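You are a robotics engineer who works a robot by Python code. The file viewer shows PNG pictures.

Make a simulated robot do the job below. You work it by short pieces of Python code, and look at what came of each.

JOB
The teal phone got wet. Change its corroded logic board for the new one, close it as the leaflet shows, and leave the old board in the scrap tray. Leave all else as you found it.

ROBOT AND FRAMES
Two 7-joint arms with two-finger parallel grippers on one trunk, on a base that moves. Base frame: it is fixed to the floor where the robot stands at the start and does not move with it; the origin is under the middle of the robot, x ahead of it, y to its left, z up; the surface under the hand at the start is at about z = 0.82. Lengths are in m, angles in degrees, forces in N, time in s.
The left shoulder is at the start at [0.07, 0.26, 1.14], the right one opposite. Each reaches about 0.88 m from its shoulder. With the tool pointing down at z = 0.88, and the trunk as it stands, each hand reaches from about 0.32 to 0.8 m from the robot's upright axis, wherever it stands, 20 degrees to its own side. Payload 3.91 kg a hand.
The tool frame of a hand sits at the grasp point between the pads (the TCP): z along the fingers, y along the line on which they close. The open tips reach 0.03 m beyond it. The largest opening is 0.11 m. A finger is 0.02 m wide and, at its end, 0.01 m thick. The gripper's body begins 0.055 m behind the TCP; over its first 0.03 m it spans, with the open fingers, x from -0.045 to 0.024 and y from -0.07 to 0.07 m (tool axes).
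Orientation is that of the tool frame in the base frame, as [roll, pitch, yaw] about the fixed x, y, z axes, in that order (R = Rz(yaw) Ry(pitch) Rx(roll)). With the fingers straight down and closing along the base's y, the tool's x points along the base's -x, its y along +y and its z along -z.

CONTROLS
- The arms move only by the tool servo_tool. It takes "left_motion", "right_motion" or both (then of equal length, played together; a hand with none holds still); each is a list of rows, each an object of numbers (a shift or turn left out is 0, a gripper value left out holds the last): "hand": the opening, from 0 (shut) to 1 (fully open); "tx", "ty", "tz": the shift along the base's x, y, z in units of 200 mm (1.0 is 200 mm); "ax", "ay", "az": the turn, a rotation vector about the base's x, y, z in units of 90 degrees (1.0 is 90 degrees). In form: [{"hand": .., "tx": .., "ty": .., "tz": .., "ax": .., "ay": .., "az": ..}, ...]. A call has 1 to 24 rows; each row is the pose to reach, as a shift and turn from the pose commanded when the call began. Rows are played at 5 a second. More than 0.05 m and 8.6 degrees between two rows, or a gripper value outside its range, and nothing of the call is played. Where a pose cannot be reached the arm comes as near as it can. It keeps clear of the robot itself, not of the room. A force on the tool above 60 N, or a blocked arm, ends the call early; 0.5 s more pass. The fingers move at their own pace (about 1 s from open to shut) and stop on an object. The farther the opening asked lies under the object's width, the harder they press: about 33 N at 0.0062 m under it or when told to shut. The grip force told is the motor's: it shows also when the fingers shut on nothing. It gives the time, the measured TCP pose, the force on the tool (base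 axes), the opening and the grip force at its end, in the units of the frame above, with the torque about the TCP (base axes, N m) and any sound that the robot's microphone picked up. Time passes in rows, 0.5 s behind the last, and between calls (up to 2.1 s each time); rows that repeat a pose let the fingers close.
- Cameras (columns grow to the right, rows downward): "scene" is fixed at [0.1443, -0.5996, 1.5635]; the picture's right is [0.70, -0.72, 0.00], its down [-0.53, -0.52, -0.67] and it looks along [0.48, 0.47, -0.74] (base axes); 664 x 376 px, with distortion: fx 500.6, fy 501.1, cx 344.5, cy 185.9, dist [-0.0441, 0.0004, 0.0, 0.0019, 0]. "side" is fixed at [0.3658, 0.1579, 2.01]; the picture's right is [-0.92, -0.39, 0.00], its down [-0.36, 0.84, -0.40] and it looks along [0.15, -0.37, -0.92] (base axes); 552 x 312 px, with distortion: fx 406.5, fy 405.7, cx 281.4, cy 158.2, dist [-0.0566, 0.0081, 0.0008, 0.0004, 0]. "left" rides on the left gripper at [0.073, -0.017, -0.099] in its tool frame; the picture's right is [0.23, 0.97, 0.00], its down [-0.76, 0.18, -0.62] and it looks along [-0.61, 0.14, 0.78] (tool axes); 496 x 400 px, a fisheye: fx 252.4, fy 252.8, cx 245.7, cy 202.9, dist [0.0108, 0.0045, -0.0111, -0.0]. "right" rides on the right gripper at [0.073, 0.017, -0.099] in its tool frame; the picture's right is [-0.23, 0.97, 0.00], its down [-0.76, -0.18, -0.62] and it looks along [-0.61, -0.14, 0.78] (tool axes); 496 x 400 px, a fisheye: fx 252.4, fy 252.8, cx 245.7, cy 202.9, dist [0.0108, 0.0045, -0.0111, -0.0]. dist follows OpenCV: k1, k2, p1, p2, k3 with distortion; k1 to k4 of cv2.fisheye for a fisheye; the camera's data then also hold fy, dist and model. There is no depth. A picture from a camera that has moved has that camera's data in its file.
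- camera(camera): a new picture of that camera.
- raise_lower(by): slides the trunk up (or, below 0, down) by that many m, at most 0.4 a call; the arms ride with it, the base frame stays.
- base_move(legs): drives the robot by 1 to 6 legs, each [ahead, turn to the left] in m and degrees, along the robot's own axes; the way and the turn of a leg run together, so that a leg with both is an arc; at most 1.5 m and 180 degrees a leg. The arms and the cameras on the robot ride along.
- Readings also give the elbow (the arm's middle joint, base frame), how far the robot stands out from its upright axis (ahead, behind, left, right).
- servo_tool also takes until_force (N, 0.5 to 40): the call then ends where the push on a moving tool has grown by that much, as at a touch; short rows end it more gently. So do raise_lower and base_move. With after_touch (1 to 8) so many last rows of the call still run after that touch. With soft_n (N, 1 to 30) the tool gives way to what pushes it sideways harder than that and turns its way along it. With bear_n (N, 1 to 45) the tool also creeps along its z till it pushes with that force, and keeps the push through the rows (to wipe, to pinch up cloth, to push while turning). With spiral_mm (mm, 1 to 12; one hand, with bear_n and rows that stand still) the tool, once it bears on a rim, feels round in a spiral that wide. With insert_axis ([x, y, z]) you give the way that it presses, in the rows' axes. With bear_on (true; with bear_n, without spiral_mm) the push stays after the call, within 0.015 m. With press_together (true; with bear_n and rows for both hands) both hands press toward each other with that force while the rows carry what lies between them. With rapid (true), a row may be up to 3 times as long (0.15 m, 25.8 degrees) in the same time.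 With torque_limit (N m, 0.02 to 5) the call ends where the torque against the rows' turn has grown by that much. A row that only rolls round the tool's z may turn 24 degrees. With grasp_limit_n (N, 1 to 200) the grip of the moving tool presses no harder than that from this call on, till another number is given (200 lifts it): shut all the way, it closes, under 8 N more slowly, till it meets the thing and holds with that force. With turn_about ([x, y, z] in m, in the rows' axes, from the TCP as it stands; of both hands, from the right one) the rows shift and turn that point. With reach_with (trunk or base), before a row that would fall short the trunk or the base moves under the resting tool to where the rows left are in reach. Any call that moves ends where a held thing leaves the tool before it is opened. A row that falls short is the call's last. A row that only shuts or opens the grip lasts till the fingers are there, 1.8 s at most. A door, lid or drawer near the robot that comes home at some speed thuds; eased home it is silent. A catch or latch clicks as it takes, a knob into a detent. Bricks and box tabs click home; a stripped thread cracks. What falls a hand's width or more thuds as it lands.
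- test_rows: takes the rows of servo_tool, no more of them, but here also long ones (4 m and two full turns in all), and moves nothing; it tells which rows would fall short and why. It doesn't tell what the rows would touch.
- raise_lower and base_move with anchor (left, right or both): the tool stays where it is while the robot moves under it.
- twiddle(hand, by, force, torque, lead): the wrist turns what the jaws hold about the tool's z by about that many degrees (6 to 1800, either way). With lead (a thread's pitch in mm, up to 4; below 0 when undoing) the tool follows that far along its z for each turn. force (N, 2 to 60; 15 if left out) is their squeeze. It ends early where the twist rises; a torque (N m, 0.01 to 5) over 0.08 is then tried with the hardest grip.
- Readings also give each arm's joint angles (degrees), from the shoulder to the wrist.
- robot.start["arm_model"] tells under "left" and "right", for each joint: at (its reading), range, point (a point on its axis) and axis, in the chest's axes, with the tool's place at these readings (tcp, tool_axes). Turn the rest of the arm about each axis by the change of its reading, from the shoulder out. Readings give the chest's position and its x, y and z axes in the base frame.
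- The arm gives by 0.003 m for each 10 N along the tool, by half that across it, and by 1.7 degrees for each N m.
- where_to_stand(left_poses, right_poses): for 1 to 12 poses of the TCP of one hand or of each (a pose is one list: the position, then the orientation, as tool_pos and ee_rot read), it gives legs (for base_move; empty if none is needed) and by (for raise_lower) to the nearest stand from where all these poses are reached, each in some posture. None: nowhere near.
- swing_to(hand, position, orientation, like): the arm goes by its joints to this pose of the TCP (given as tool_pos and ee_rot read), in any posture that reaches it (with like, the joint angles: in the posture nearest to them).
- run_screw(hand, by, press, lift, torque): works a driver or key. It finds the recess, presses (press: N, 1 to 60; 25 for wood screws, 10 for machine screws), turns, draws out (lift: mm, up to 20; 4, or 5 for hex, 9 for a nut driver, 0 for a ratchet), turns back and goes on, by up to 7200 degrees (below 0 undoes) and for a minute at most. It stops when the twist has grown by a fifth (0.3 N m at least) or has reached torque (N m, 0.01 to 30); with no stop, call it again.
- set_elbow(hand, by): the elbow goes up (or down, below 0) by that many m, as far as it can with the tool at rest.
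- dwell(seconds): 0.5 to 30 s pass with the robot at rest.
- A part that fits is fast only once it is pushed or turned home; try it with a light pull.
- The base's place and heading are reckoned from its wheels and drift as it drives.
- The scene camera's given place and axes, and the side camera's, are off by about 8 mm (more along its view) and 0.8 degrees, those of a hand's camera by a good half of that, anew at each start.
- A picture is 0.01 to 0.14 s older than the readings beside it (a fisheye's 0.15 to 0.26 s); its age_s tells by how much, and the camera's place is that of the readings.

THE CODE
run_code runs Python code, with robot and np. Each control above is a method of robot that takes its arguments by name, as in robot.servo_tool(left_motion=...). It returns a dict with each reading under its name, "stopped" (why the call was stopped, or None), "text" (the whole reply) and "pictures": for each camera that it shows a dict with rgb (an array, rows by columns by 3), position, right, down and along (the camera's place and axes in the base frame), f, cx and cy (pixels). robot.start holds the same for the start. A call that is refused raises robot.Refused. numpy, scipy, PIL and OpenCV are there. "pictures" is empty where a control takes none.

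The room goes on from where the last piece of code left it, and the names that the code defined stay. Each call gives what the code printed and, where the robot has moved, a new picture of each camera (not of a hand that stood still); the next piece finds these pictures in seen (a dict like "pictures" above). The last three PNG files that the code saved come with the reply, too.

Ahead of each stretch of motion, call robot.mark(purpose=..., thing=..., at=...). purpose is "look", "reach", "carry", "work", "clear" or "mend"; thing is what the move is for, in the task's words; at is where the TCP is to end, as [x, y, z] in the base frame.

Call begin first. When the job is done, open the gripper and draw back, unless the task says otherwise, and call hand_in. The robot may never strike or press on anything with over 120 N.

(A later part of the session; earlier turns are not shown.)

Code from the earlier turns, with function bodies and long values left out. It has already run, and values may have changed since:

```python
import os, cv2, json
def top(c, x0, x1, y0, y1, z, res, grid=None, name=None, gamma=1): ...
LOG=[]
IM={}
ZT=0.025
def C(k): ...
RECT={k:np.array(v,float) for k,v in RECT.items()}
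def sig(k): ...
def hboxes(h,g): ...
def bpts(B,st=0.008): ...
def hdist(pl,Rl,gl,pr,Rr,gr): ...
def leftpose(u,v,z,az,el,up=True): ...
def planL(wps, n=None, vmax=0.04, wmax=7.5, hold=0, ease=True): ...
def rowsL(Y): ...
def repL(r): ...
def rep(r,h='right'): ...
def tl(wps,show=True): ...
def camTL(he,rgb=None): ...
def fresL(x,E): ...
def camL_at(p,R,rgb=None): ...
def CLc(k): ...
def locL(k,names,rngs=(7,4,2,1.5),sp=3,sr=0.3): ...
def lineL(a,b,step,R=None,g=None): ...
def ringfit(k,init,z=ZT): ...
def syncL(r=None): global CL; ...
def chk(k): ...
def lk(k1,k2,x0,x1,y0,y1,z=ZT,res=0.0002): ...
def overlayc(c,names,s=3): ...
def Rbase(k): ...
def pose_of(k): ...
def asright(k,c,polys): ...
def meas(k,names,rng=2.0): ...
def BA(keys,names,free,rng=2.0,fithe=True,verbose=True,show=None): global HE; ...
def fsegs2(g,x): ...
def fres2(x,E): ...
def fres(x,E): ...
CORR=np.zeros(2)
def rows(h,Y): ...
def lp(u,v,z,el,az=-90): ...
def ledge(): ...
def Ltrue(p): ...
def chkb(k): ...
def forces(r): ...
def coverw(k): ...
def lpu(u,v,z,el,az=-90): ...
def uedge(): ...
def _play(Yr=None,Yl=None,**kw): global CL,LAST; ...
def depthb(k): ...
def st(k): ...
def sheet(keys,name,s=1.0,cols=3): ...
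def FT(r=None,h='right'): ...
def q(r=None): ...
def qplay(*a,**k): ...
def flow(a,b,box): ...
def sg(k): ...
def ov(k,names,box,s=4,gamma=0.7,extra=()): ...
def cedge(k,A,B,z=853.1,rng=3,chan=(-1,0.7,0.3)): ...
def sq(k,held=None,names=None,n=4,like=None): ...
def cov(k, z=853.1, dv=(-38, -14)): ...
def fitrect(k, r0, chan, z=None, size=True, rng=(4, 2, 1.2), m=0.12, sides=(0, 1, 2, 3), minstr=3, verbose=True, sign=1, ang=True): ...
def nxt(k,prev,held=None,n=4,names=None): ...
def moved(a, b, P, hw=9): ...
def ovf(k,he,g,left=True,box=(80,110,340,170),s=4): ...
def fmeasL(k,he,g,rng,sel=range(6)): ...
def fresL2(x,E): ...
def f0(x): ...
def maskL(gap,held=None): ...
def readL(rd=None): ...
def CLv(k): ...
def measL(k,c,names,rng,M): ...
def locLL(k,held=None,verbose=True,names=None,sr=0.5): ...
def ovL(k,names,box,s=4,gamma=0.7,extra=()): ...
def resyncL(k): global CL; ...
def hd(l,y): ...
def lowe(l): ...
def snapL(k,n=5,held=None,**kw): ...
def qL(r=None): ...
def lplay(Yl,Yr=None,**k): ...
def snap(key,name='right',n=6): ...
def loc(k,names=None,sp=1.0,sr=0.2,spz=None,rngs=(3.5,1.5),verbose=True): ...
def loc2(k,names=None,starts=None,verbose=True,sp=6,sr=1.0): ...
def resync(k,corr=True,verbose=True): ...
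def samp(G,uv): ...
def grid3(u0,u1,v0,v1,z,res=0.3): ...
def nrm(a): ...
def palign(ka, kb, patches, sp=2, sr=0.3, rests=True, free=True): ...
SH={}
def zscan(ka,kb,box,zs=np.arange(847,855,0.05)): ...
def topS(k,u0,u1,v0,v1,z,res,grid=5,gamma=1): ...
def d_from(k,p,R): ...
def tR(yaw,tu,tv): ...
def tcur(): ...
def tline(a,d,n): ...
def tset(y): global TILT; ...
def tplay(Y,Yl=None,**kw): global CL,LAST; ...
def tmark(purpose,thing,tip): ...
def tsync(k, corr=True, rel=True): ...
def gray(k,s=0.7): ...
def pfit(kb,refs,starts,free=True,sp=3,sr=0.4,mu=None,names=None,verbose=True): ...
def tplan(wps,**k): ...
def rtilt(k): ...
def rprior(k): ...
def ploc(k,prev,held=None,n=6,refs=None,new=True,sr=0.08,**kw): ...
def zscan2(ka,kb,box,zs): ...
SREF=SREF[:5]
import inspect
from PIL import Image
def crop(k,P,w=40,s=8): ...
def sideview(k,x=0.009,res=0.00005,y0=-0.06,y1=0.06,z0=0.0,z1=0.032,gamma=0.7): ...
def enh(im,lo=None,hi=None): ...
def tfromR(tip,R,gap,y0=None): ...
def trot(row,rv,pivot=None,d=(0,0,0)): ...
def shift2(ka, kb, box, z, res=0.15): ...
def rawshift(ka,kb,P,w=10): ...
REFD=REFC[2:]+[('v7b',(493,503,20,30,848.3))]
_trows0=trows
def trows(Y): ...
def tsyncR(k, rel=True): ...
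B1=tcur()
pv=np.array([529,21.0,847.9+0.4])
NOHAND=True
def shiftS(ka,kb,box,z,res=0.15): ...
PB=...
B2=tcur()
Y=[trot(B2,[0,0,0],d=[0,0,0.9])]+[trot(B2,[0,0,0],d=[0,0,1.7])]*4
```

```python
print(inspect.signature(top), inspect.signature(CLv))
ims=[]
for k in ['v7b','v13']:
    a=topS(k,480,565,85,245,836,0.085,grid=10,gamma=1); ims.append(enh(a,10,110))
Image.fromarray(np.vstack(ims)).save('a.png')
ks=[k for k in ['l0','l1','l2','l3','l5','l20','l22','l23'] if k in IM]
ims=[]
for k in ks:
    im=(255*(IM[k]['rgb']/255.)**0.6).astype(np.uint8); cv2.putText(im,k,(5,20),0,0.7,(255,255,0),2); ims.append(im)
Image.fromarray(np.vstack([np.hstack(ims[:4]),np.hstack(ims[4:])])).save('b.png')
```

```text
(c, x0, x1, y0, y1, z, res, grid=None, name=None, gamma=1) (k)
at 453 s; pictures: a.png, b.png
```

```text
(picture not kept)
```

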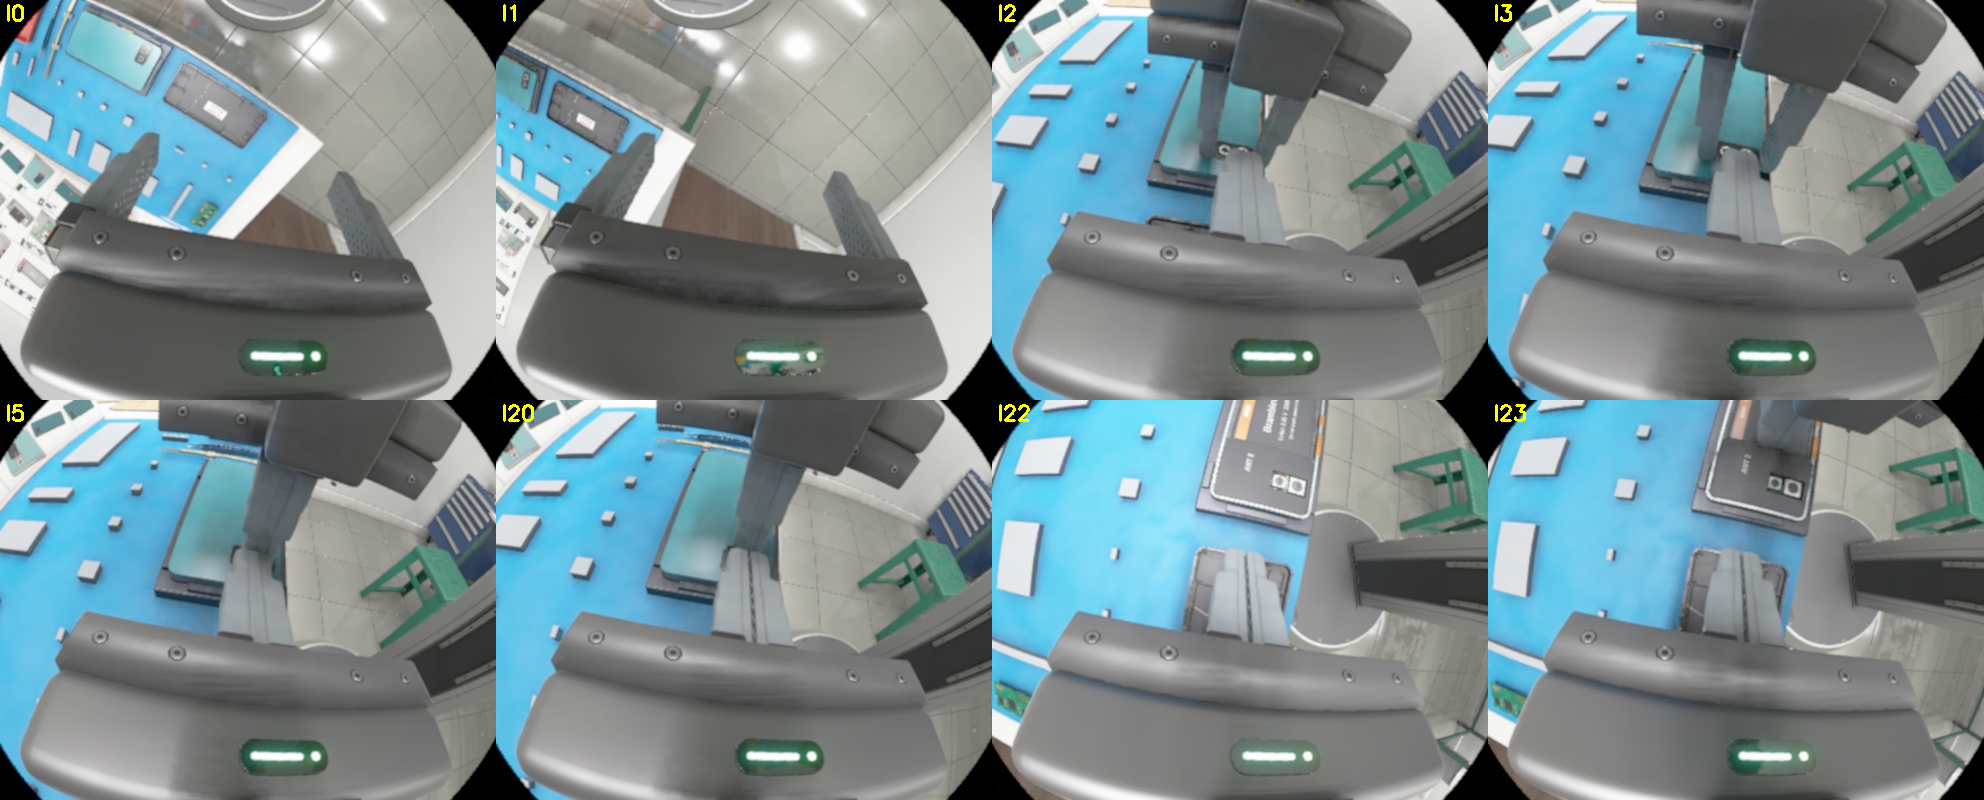

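```python
B3=tcur()
Y=[trot(B3,[0,0,0],d=[-1.1,0,0])]+[trot(B3,[0,0,0],d=[-2.2,0,0])]*4
r=tplay(Y)
_=ploc('v15','v14',refs=REFD,n=8)
print({n:shiftS('v13','v15',*b) for n,b in PB.items()},SH['v15'])
```

```text
t453.7 cmd [535.7 -25.8 856.1 181.6  73.   -6.7 -17.9] read [527.2 -18.7 854.8] F [0.9 9.8 0.7] T [ 0.33 -0.   -0.01] gap 74.1 G 5.4 
   v15 tip [536.3  -22.   856.39] rel [536.52 -21.89] tilt [ 0.47 -0.11  0.  ] rms 0.23 (1695) edges 67/71
{'Br': (0.05, 0.0, 0.99), 'ble': (0.07, -0.03, 0.98), 'olt': (0.02, -0.03, 0.99), 'Li': (0.05, -0.02, 0.86), 'mAh': (0.09, 0.15, 0.94), 'plug': (-0.12, -0.08, 0.96), 'blob': (0.03, -0.02, 0.98), 'btn1': (0.05, -0.06, 0.95), 'btn2': (0.06, 0.4, 0.93), 'MAIN': (0.03, 0.04, 0.99), 'SUB': (0.06, -0.0, 0.98), 'chip': (0.1, -0.04, 0.98), 'shield': (-0.06, -0.05, 0.96), 'fcam': (-0.1, -0.03, 0.98)} [-0.21719618 -0.11302979]
at 454 s; pictures: scene, side
```

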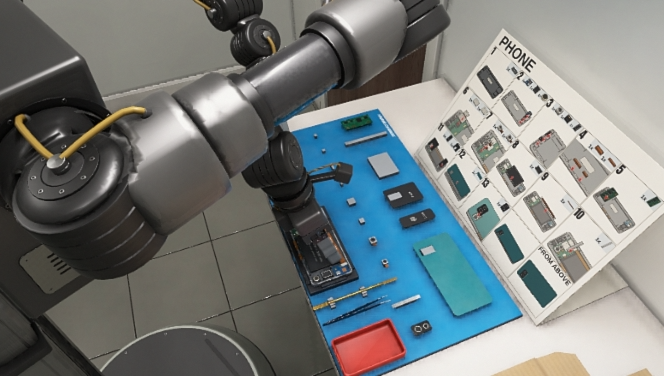

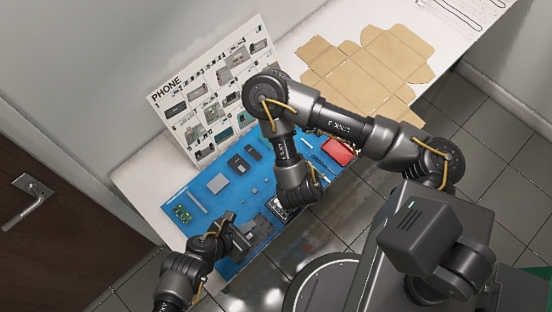

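```python
r=robot.dwell(seconds=2); LAST={k:v for k,v in r.items() if k!='pictures'}; print(FT(r),r['right_tool_pos'],r['right_finger_gap'],r.get('heard'),LOG[-1][2]['right_tool_pos'])
_=ploc('v16','v15',refs=REFD,n=8)
```

```text
(array([0.01271416, 9.60925795, 0.12      ]), array([ 0.32156289, -0.01724258,  0.03      ])) [0.4781, -0.2206, 0.8793] 0.0741 None [0.4781, -0.2206, 0.8793]
   v16 tip [536.22 -22.03 856.49] rel [536.46 -21.92] tilt [ 0.45 -0.02  0.03] rms 0.22 (1698) edges 67/71
at 456 s; pictures: scene, side
```

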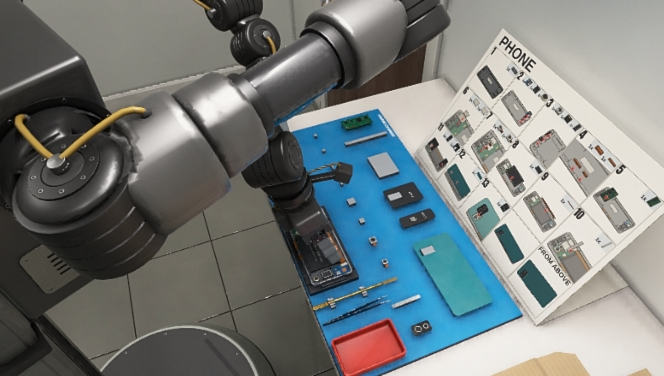

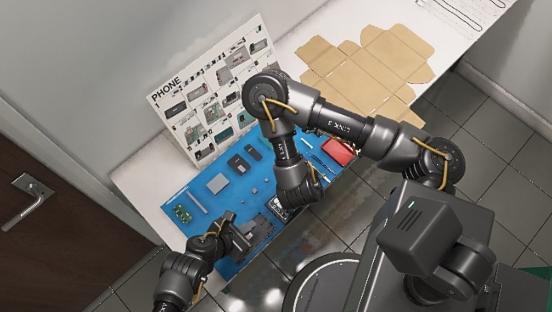

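```python
NOHAND=False
tmark('mend','battery: grip its ends anew after the pad slid off',[537.8,-24,851])
B=tcur()
G1=tfromR([537.6,-25.3,850.3],tR(180.3,0,-16.3),81)
w1=B.copy(); w1[4]=81; w1[1]=-25.6; w1[0]=536.8
mid=(w1+G1)/2; mid[0]=537.6; mid[2]+=0.5
Y=np.array([w1,(w1+mid)/2,mid,(mid+G1)/2+[0,0,0.2,0,0,0,0],G1,G1,G1])
r=tplay(Y,grasp_limit_n=200)
_=ploc('v17','v16',refs=REFD,n=8)
a=enh(topS('v17',512,552,-85,-55,850.2,0.04,gamma=1),20,140)
b=enh(topS('v17',512,552,5,35,850.2,0.04,gamma=1),20,140)
Image.fromarray(np.hstack([b,a])).save('a.png')
```

```text
t457.2 cmd [537.6 -25.3 850.3 180.3  81.    0.  -16.3] read [528.8 -25.5 850.1] F [-0.8  2.2  3.3] T [0.19 0.03 0.04] gap 81.5 G 0.2 
   v17 tip [537.04 -25.71 851.13] rel [537.15 -25.4 ] tilt [-0.3  -0.41  0.03] rms 0.13 (1441) edges 68/72
at 457 s; pictures: scene, right, side, a.png
```

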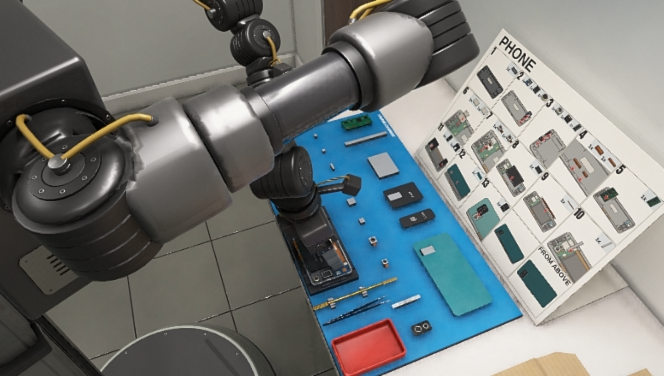

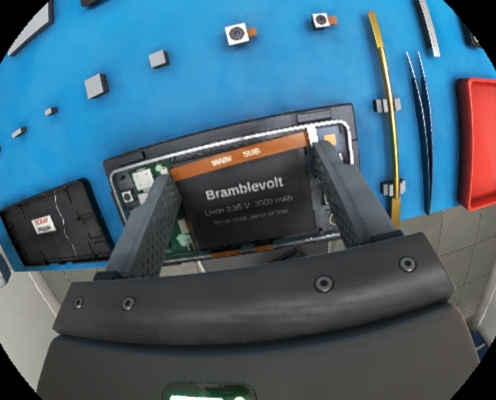

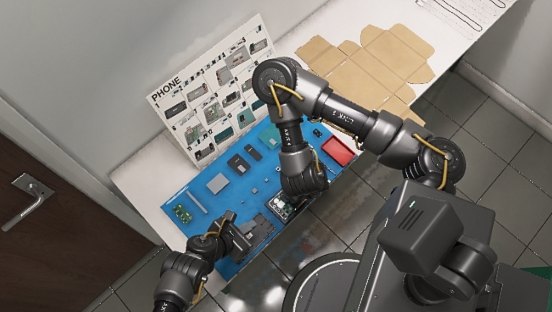

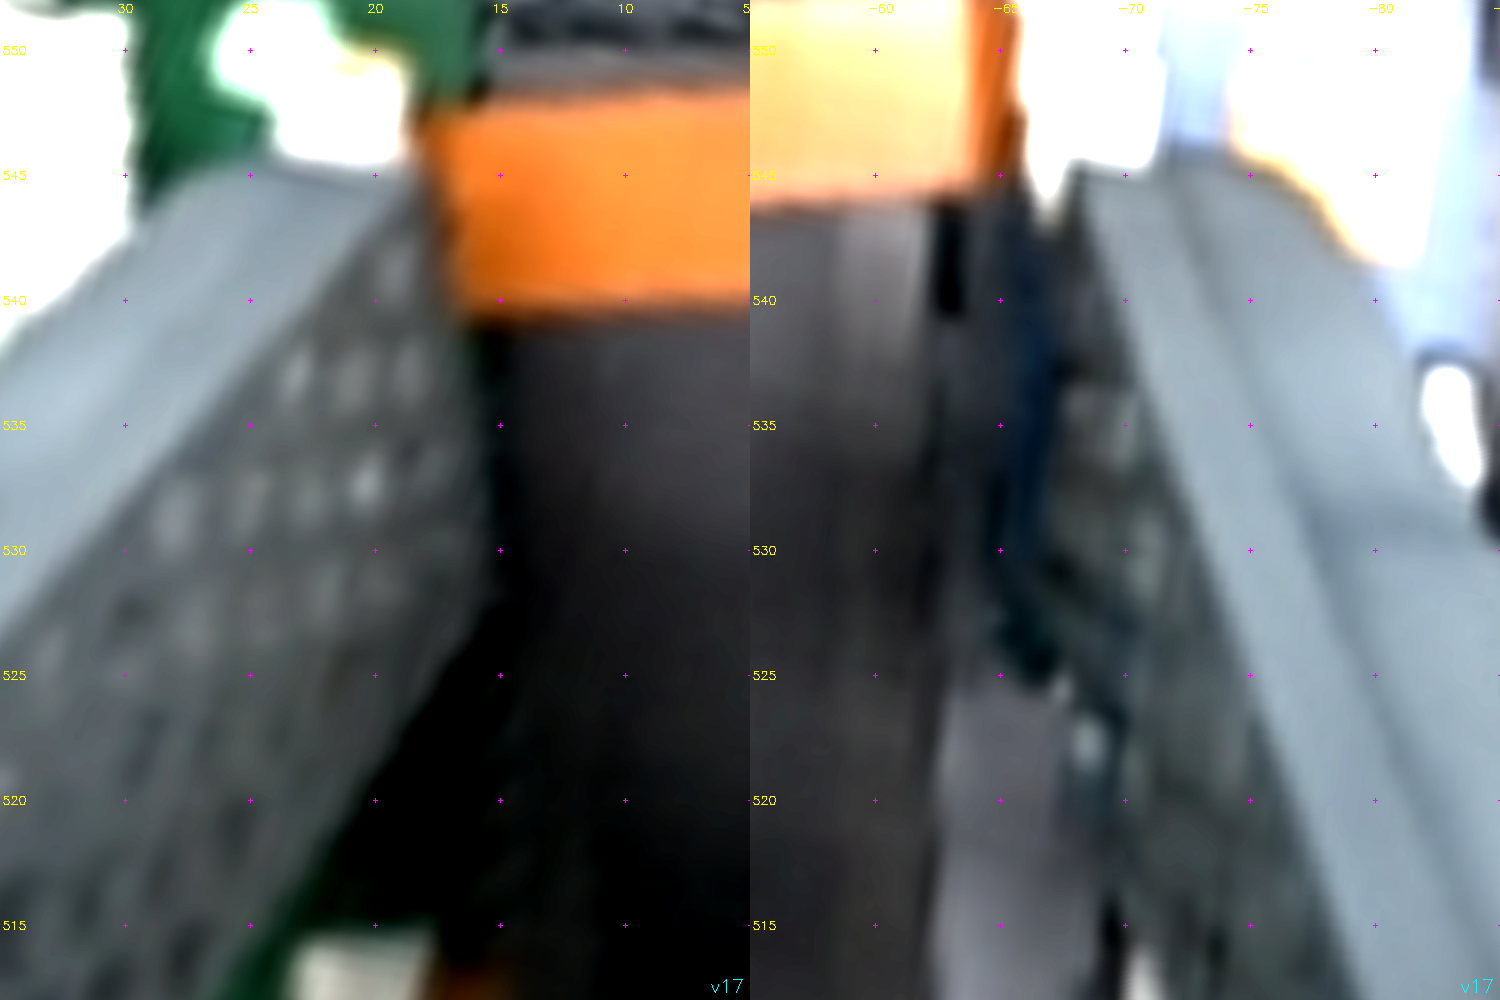

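```python
B4=tcur(); B4[4]=70; B4[0]=538.0
Y=[trot(B4,[0.3,0,0],d=[0,0.8,0]),trot(B4,[0.4,0,0],d=[0,1.5,0]),trot(B4,[0.4,0,0],d=[0,1.5,-0.2]),trot(B4,[0.3,0,0],d=[0,1.4,-0.8]),trot(B4,[0,0,0],d=[0,1.1,-2.2]),trot(B4,[-0.6,0,0],d=[0,0.7,-3.7])]; Y+=[Y[-1]]*2
r=tplay(Y,grasp_limit_n=20)
_=ploc('v18','v17',refs=REFD,n=8)
```

```text
t458.9 cmd [538.  -24.6 846.6 180.4  70.   -0.6 -16.3] read [528.6 -24.9 849.3] F [-0.   0.1 15. ] T [0.53 0.02 0.15] gap 77.0 G 17.6 HEARD pop
   v18 tip [537.63 -24.37 850.51] rel [537.45 -23.94] tilt [ 0.36 -0.56 -0.03] rms 0.10 (1450) edges 68/72
at 459 s; pictures: scene, right, side
```

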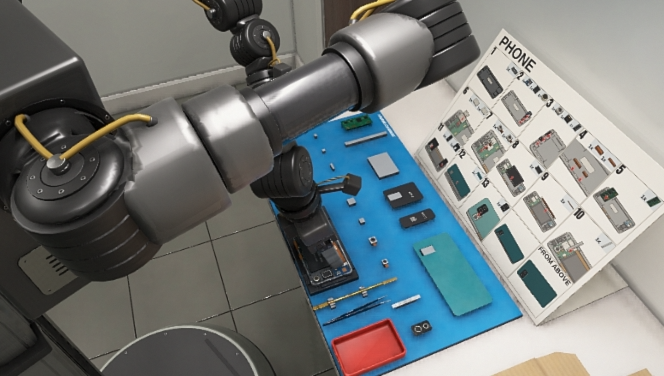

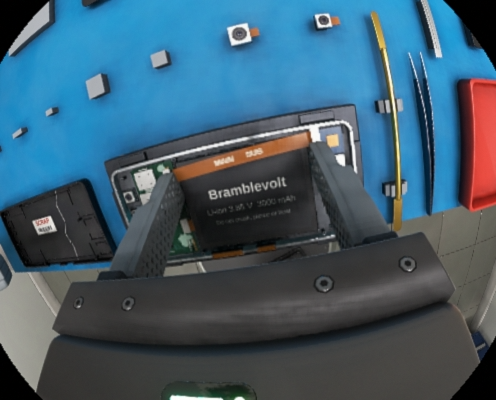

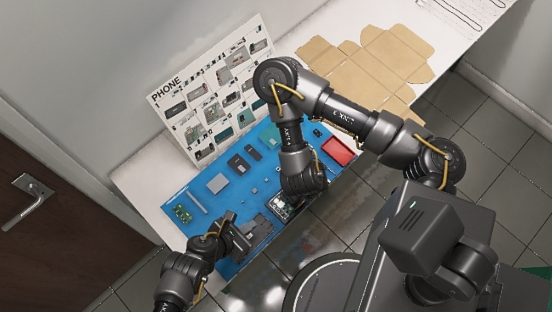

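```python
print({n:shiftS('v17','v18',*b) for n,b in PB.items()},SH['v17'],SH['v18'])
Image.fromarray(np.vstack([topS(k,480,560,-95,65,850.4,0.085,gamma=0.7) for k in ('v17','v18')])).save('a.png')
print(r['text'])
```

```text
{'Br': (0.28, -0.36, 0.99), 'ble': (0.23, -0.3, 0.99), 'olt': (0.17, -0.23, 0.98), 'Li': (0.32, -0.26, 0.98), 'mAh': (0.19, -0.13, 0.93), 'plug': (0.23, -0.29, 0.96), 'blob': (0.11, -0.04, 0.98), 'btn1': (-0.09, 0.67, 0.91), 'btn2': (0.08, 0.26, 0.93), 'MAIN': (-0.06, -0.1, 0.98), 'SUB': (-0.03, -0.08, 0.98), 'chip': (-0.48, 0.19, 0.6), 'shield': (-0.06, -0.04, 0.97), 'fcam': (0.03, -0.01, 0.97)} [-0.11261787 -0.30729151] [ 0.18364193 -0.4239334 ]
time_s: 458.9
left_tool_pos: [0.5479, -0.051, 0.9266]
left_ee_rot: [-179.2, -45.9, -113.2]
left_wrist_force: [-0.5, -0.7, 0.2]
left_mean force: [-0.17, 0.27, 0.8]
left_ft_torque: [-0.02, -0.01, -0.02]
left_finger_gap: 0.0004
left_gripper_force: 24.0
left_joint angles: [91.0, 15.2, -117.2, 102.3, -21.6, 15.2, -112.9]
left_elbow: [0.5643, 0.3315, 1.2223]
right_tool_pos: [0.477, -0.2269, 0.8738]
right_ee_rot: [179.7, -17.2, -22.6]
right_wrist_force: [-0.3, 0.6, 14.7]
right_mean force: [0.02, 0.1, 15.0]
right_ft_torque: [0.5, -0.19, 0.15]
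right_finger_gap: 0.077
right_gripper_force: 17.6
right_joint angles: [97.5, 12.4, -135.1, 141.7, -70.5, -37.0, 58.8]
right_elbow: [0.5654, -0.3201, 1.2535]
right joints allow a turn about the tool's z of: [110.0, -230.0]
trunk travel left (down, up): [-0.739, 0.201]
robot x, y, heading: [0.1216, -0.0024, 0.1]
stands out: [0.53, 0.284, 0.402, 0.401]
chest position: [0.12, 0.0011, 1.2294]
chest axes: [[1.0, -0.0002, 0.0008], [0.0002, 1.0, -0.0005], [-0.0008, 0.0005, 1.0]]
heard: pop
at 459 s; pictures: a.png
```

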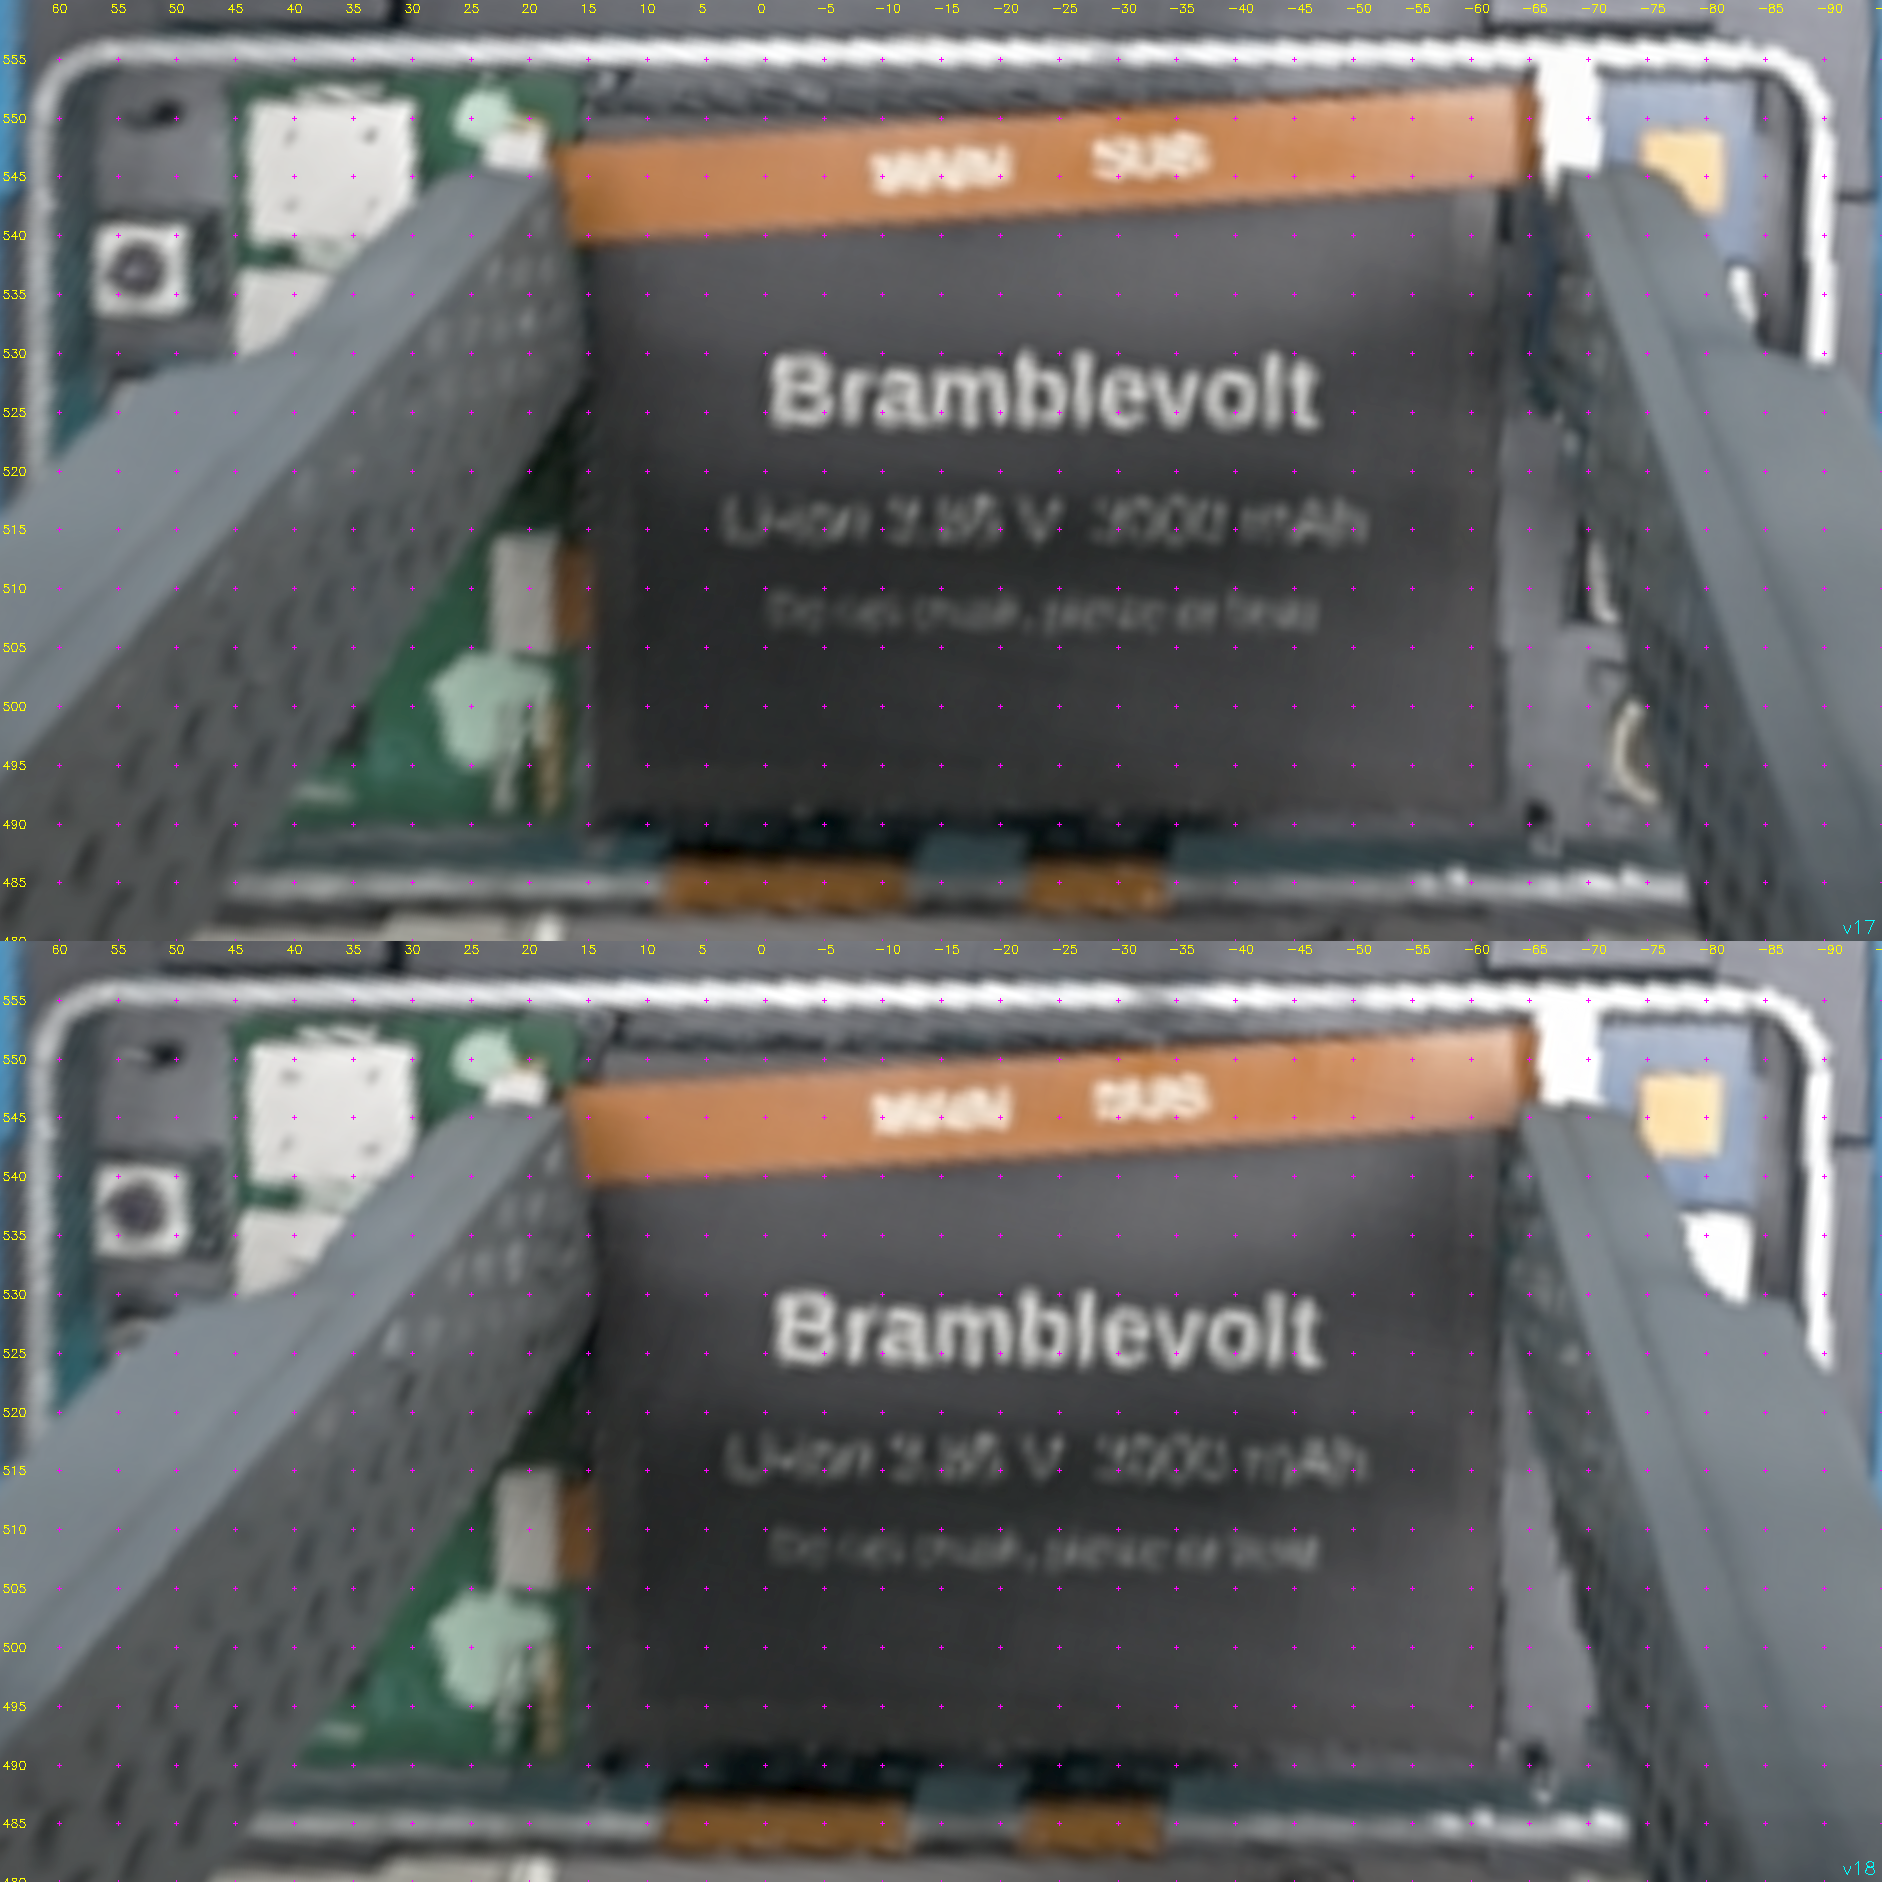

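```python
tmark('carry','battery with the flex lying on it',[713,125,868])
B5=tcur(); pv=np.array([529,21.0,848.3-3.9])
Y=[trot(B5,[-3.0,0,0],pv,d=[0,0,0.3]),trot(B5,[-3.0,0,0],pv,d=[0,0.2,2.0]),trot(B5,[-2.6,0,0],pv,d=[0,0.5,4.0]),trot(B5,[-2.2,0,0],pv,d=[0,0.6,5.6])]; Y+=[Y[-1]]*2
r=tplay(Y)
_=ploc('v19','v18',refs=REFD,n=8)
print({n:shiftS('v17','v19',*b) for n,b in PB.items()},SH['v19'])
Image.fromarray(topS('v19',480,560,-95,65,850.4,0.085,gamma=0.7)).save('a.png')
for nm,P in dict(B=(527,-4,850.4),t=(527,-42,850.4),mAh=(515,-46,850.4),Li=(515,-1,850.4),SUB=(546,-33,851),MAIN=(545,-15,851),chip=(546,-79,848.5),shield=(546,40,850.4)).items():
    print(nm,rawshift('v18','v19',P))
```

```text
t460.3 cmd [538.  -23.9 853.9 180.7  70.   -2.7 -16.3] read [528.9 -21.6 851.2] F [ 0.1 -0.6  0.9] T [ 0.05 -0.03  0.  ] gap 77.0 G 17.7 
   v19 tip [537.66 -24.06 853.24] rel [537.44 -23.97] tilt [-0.48  0.04 -0.09] rms 0.13 (1447) edges 71/74
{'Br': (-0.33, -0.01, 0.99), 'ble': (-0.67, -0.1, 0.98), 'olt': (-1.05, -0.43, 0.96), 'Li': (-0.48, 0.11, 0.98), 'mAh': None, 'plug': (-0.02, -0.18, 0.97), 'blob': (-0.03, -0.03, 0.99), 'btn1': (-0.18, 0.04, 0.94), 'btn2': (-0.32, -0.23, 0.79), 'MAIN': (-0.46, 0.12, 0.97), 'SUB': (-0.6, -0.06, 0.94), 'chip': (-1.04, 0.22, 0.63), 'shield': (-0.1, -0.03, 0.96), 'fcam': (-0.0, -0.08, 0.97)} [ 0.2243731  -0.09735901]
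B (array([-0.02,  0.04], dtype=float32), array([ 0.85, -1.01]), 0.999)
t (array([0.01, 0.05], dtype=float32), array([-0.11, -1.96]), 0.998)
mAh (array([-0.19,  0.17], dtype=float32), array([-0.36, -2.54]), 0.958)
Li (array([-0.09,  0.08], dtype=float32), array([ 0.83, -1.14]), 0.989)
SUB (array([0.16, 0.05], dtype=float32), array([ 0.45, -1.07]), 0.989)
MAIN (array([0.16, 0.03], dtype=float32), array([ 0.88, -0.85]), 0.995)
chip (array([-2.39, -1.49], dtype=float32), array([-2.56, -1.38]), 0.913)
shield (array([-0.76,  0.47], dtype=float32), array([-0.17,  0.43]), 0.971)
at 460 s; pictures: scene, right, side, a.png
```

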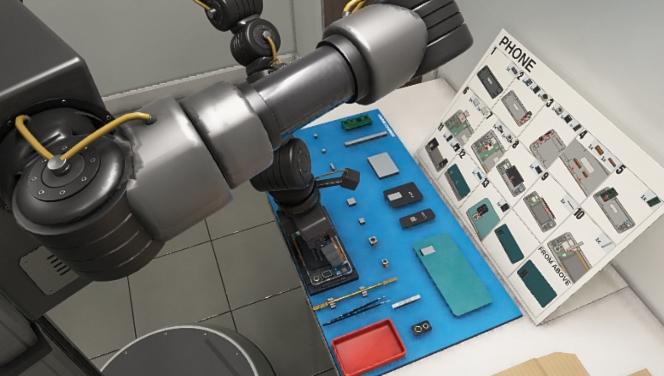

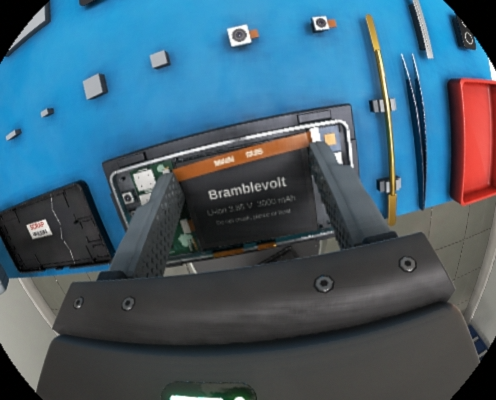

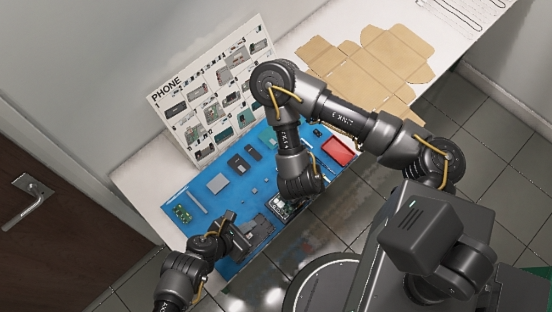

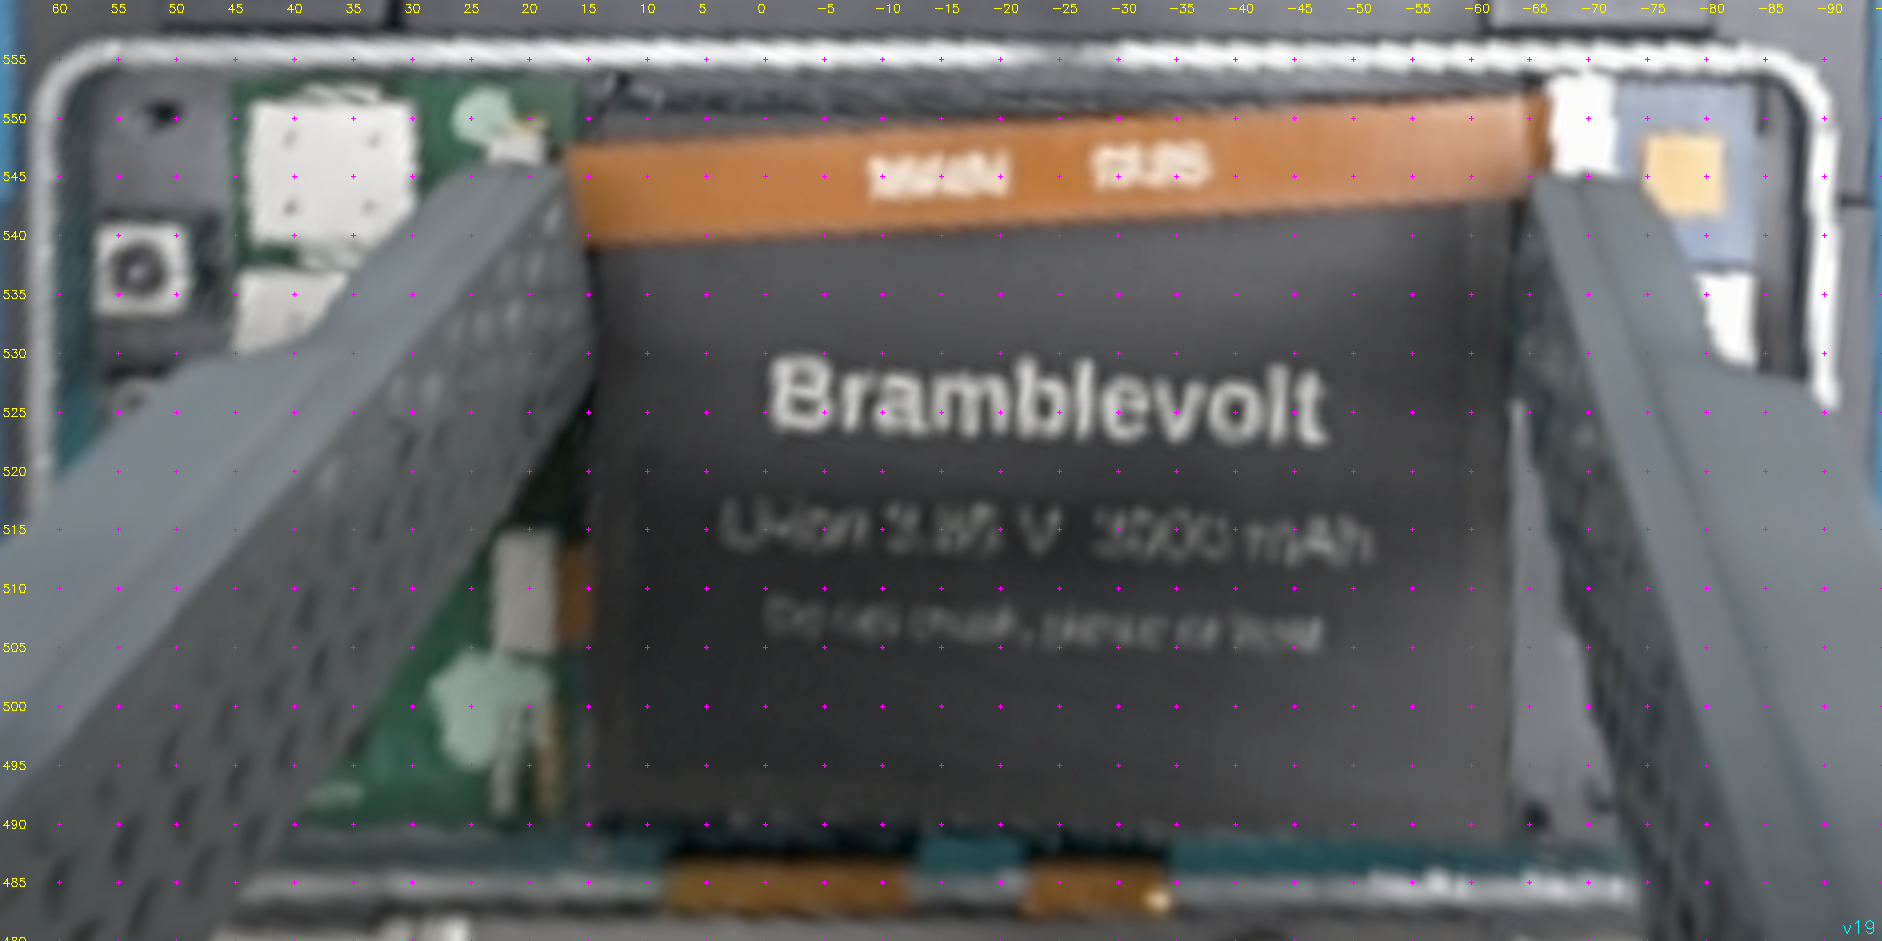

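```python
print(RECT['R_batt'],RECT['R_flex'])
GB=tfromR([538,-24,866],tR(180.3,0.3,-16.6),70)
Y=tplan([[538,-23.9,858,180.6,70,-1.9,-16.3],GB],n=5,hold=1)
r=tplay(Y)
HBAT=(-0.05,0.02,-0.05,0.045)
_=ploc('v20','v19',refs=REFD[:1],n=6,held=HBAT)
for nm,P in dict(B=(527,-4,850.4),t=(527,-42,850.4),mAh=(515,-46,850.4),Li=(515,-1,850.4),SUB=(546,-33,851),MAIN=(545,-15,851)).items():
    print(nm,rawshift('v18','v20',P)[0])
Image.fromarray(IM['v20']['rgb']).resize((1488,1200),Image.LANCZOS).save('a.png')
```

```text
[713.03520857 124.9932111   43.35546476  59.41609256 840.98451297  -0.02144588] [712.45854444 209.94455667  93.53755736   7.1483324  840.98451297  -0.02144588]
t461.7 cmd [538.  -24.  866.  180.3  70.    0.3 -16.6] read [528.9 -23.3 863.1] F [-0.2 -0.8 -0.2] T [-0.03 -0.02  0.01] gap 77.0 G 17.6 
   v20 tip [537.99 -24.83 864.33] rel [537.85 -24.49] tilt [-0.75 -0.43 -0.08] rms 0.10 (322) edges 77/82
B [0.01 0.01]
t [ 0.06 -0.01]
mAh [-0.09  0.05]
Li [0.03 0.03]
SUB [0.04 0.06]
MAIN [ 0.16 -0.05]
at 462 s; pictures: scene, right, side, a.png
```

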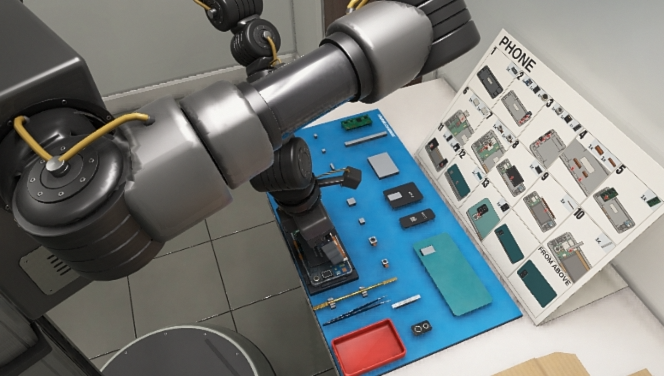

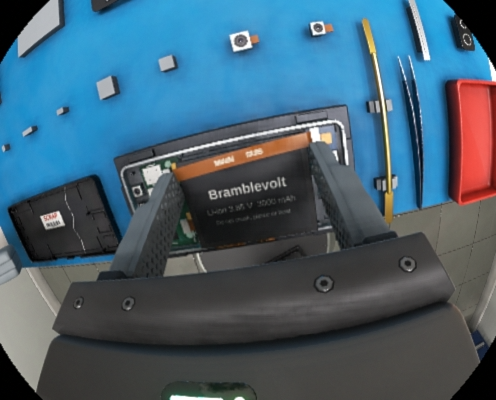

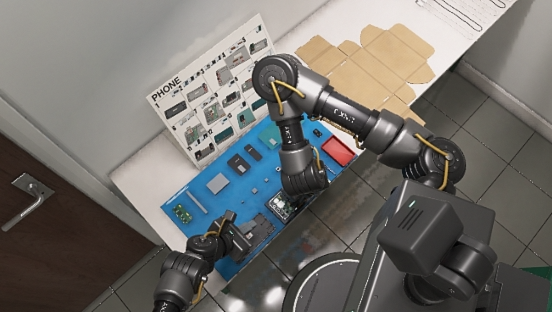

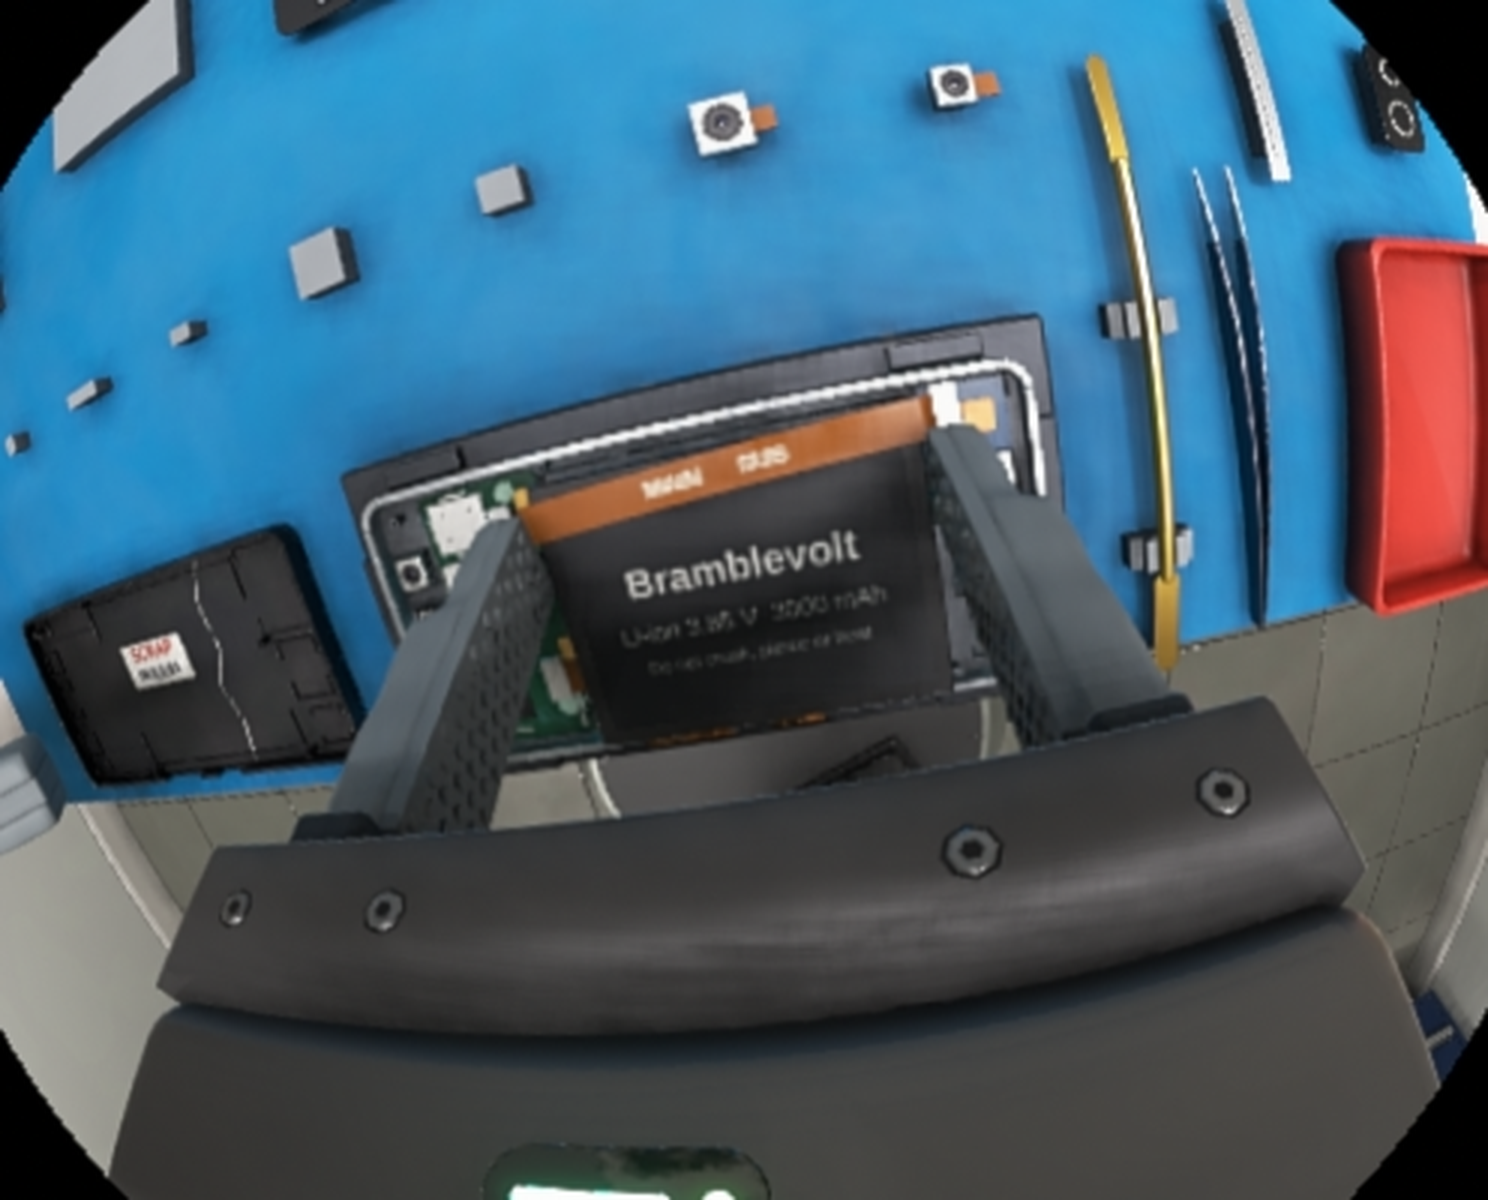

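```python
Y=tplan([[560,-10,874],[700,105,872],[729.9,124.8,858],[729.9,124.8,851]],n=16,hold=2)
t=robot.test_rows(right_motion=trows(Y)); print(t['text'])
r=tplay(Y)
_=ploc('v21','v20',refs=[x for x in SREF],n=6,held=HBAT)
for nm,P in dict(B=(527,-4,850.4),t=(527,-42,850.4),SUB=(546,-33,851),MAIN=(545,-15,851)).items():
    print(nm,rawshift('v18','v21',P)[0])
Image.fromarray(IM['v21']['rgb']).resize((1488,1200),Image.LANCZOS).save('a.png')
```

```text
every row is in reach
t465.3 cmd [729.9 124.8 851.  180.3  70.    0.3 -16.6] read [722.5 125.  849. ] F [ 0.8 -0.2 -0.4] T [-0.01  0.01 -0.01] gap 77.0 G 17.4 
   v21 tip [728.43 124.05 849.87] rel [728.43 124.05] tilt [-0.32 -0.64 -0.09] rms 0.33 (4483) edges 15/24
B [-0.07 -0.53]
t [-0.1  -0.44]
SUB [ 0.03 -0.05]
MAIN [ 0.27 -0.13]
at 465 s; pictures: scene, right, side, a.png
```

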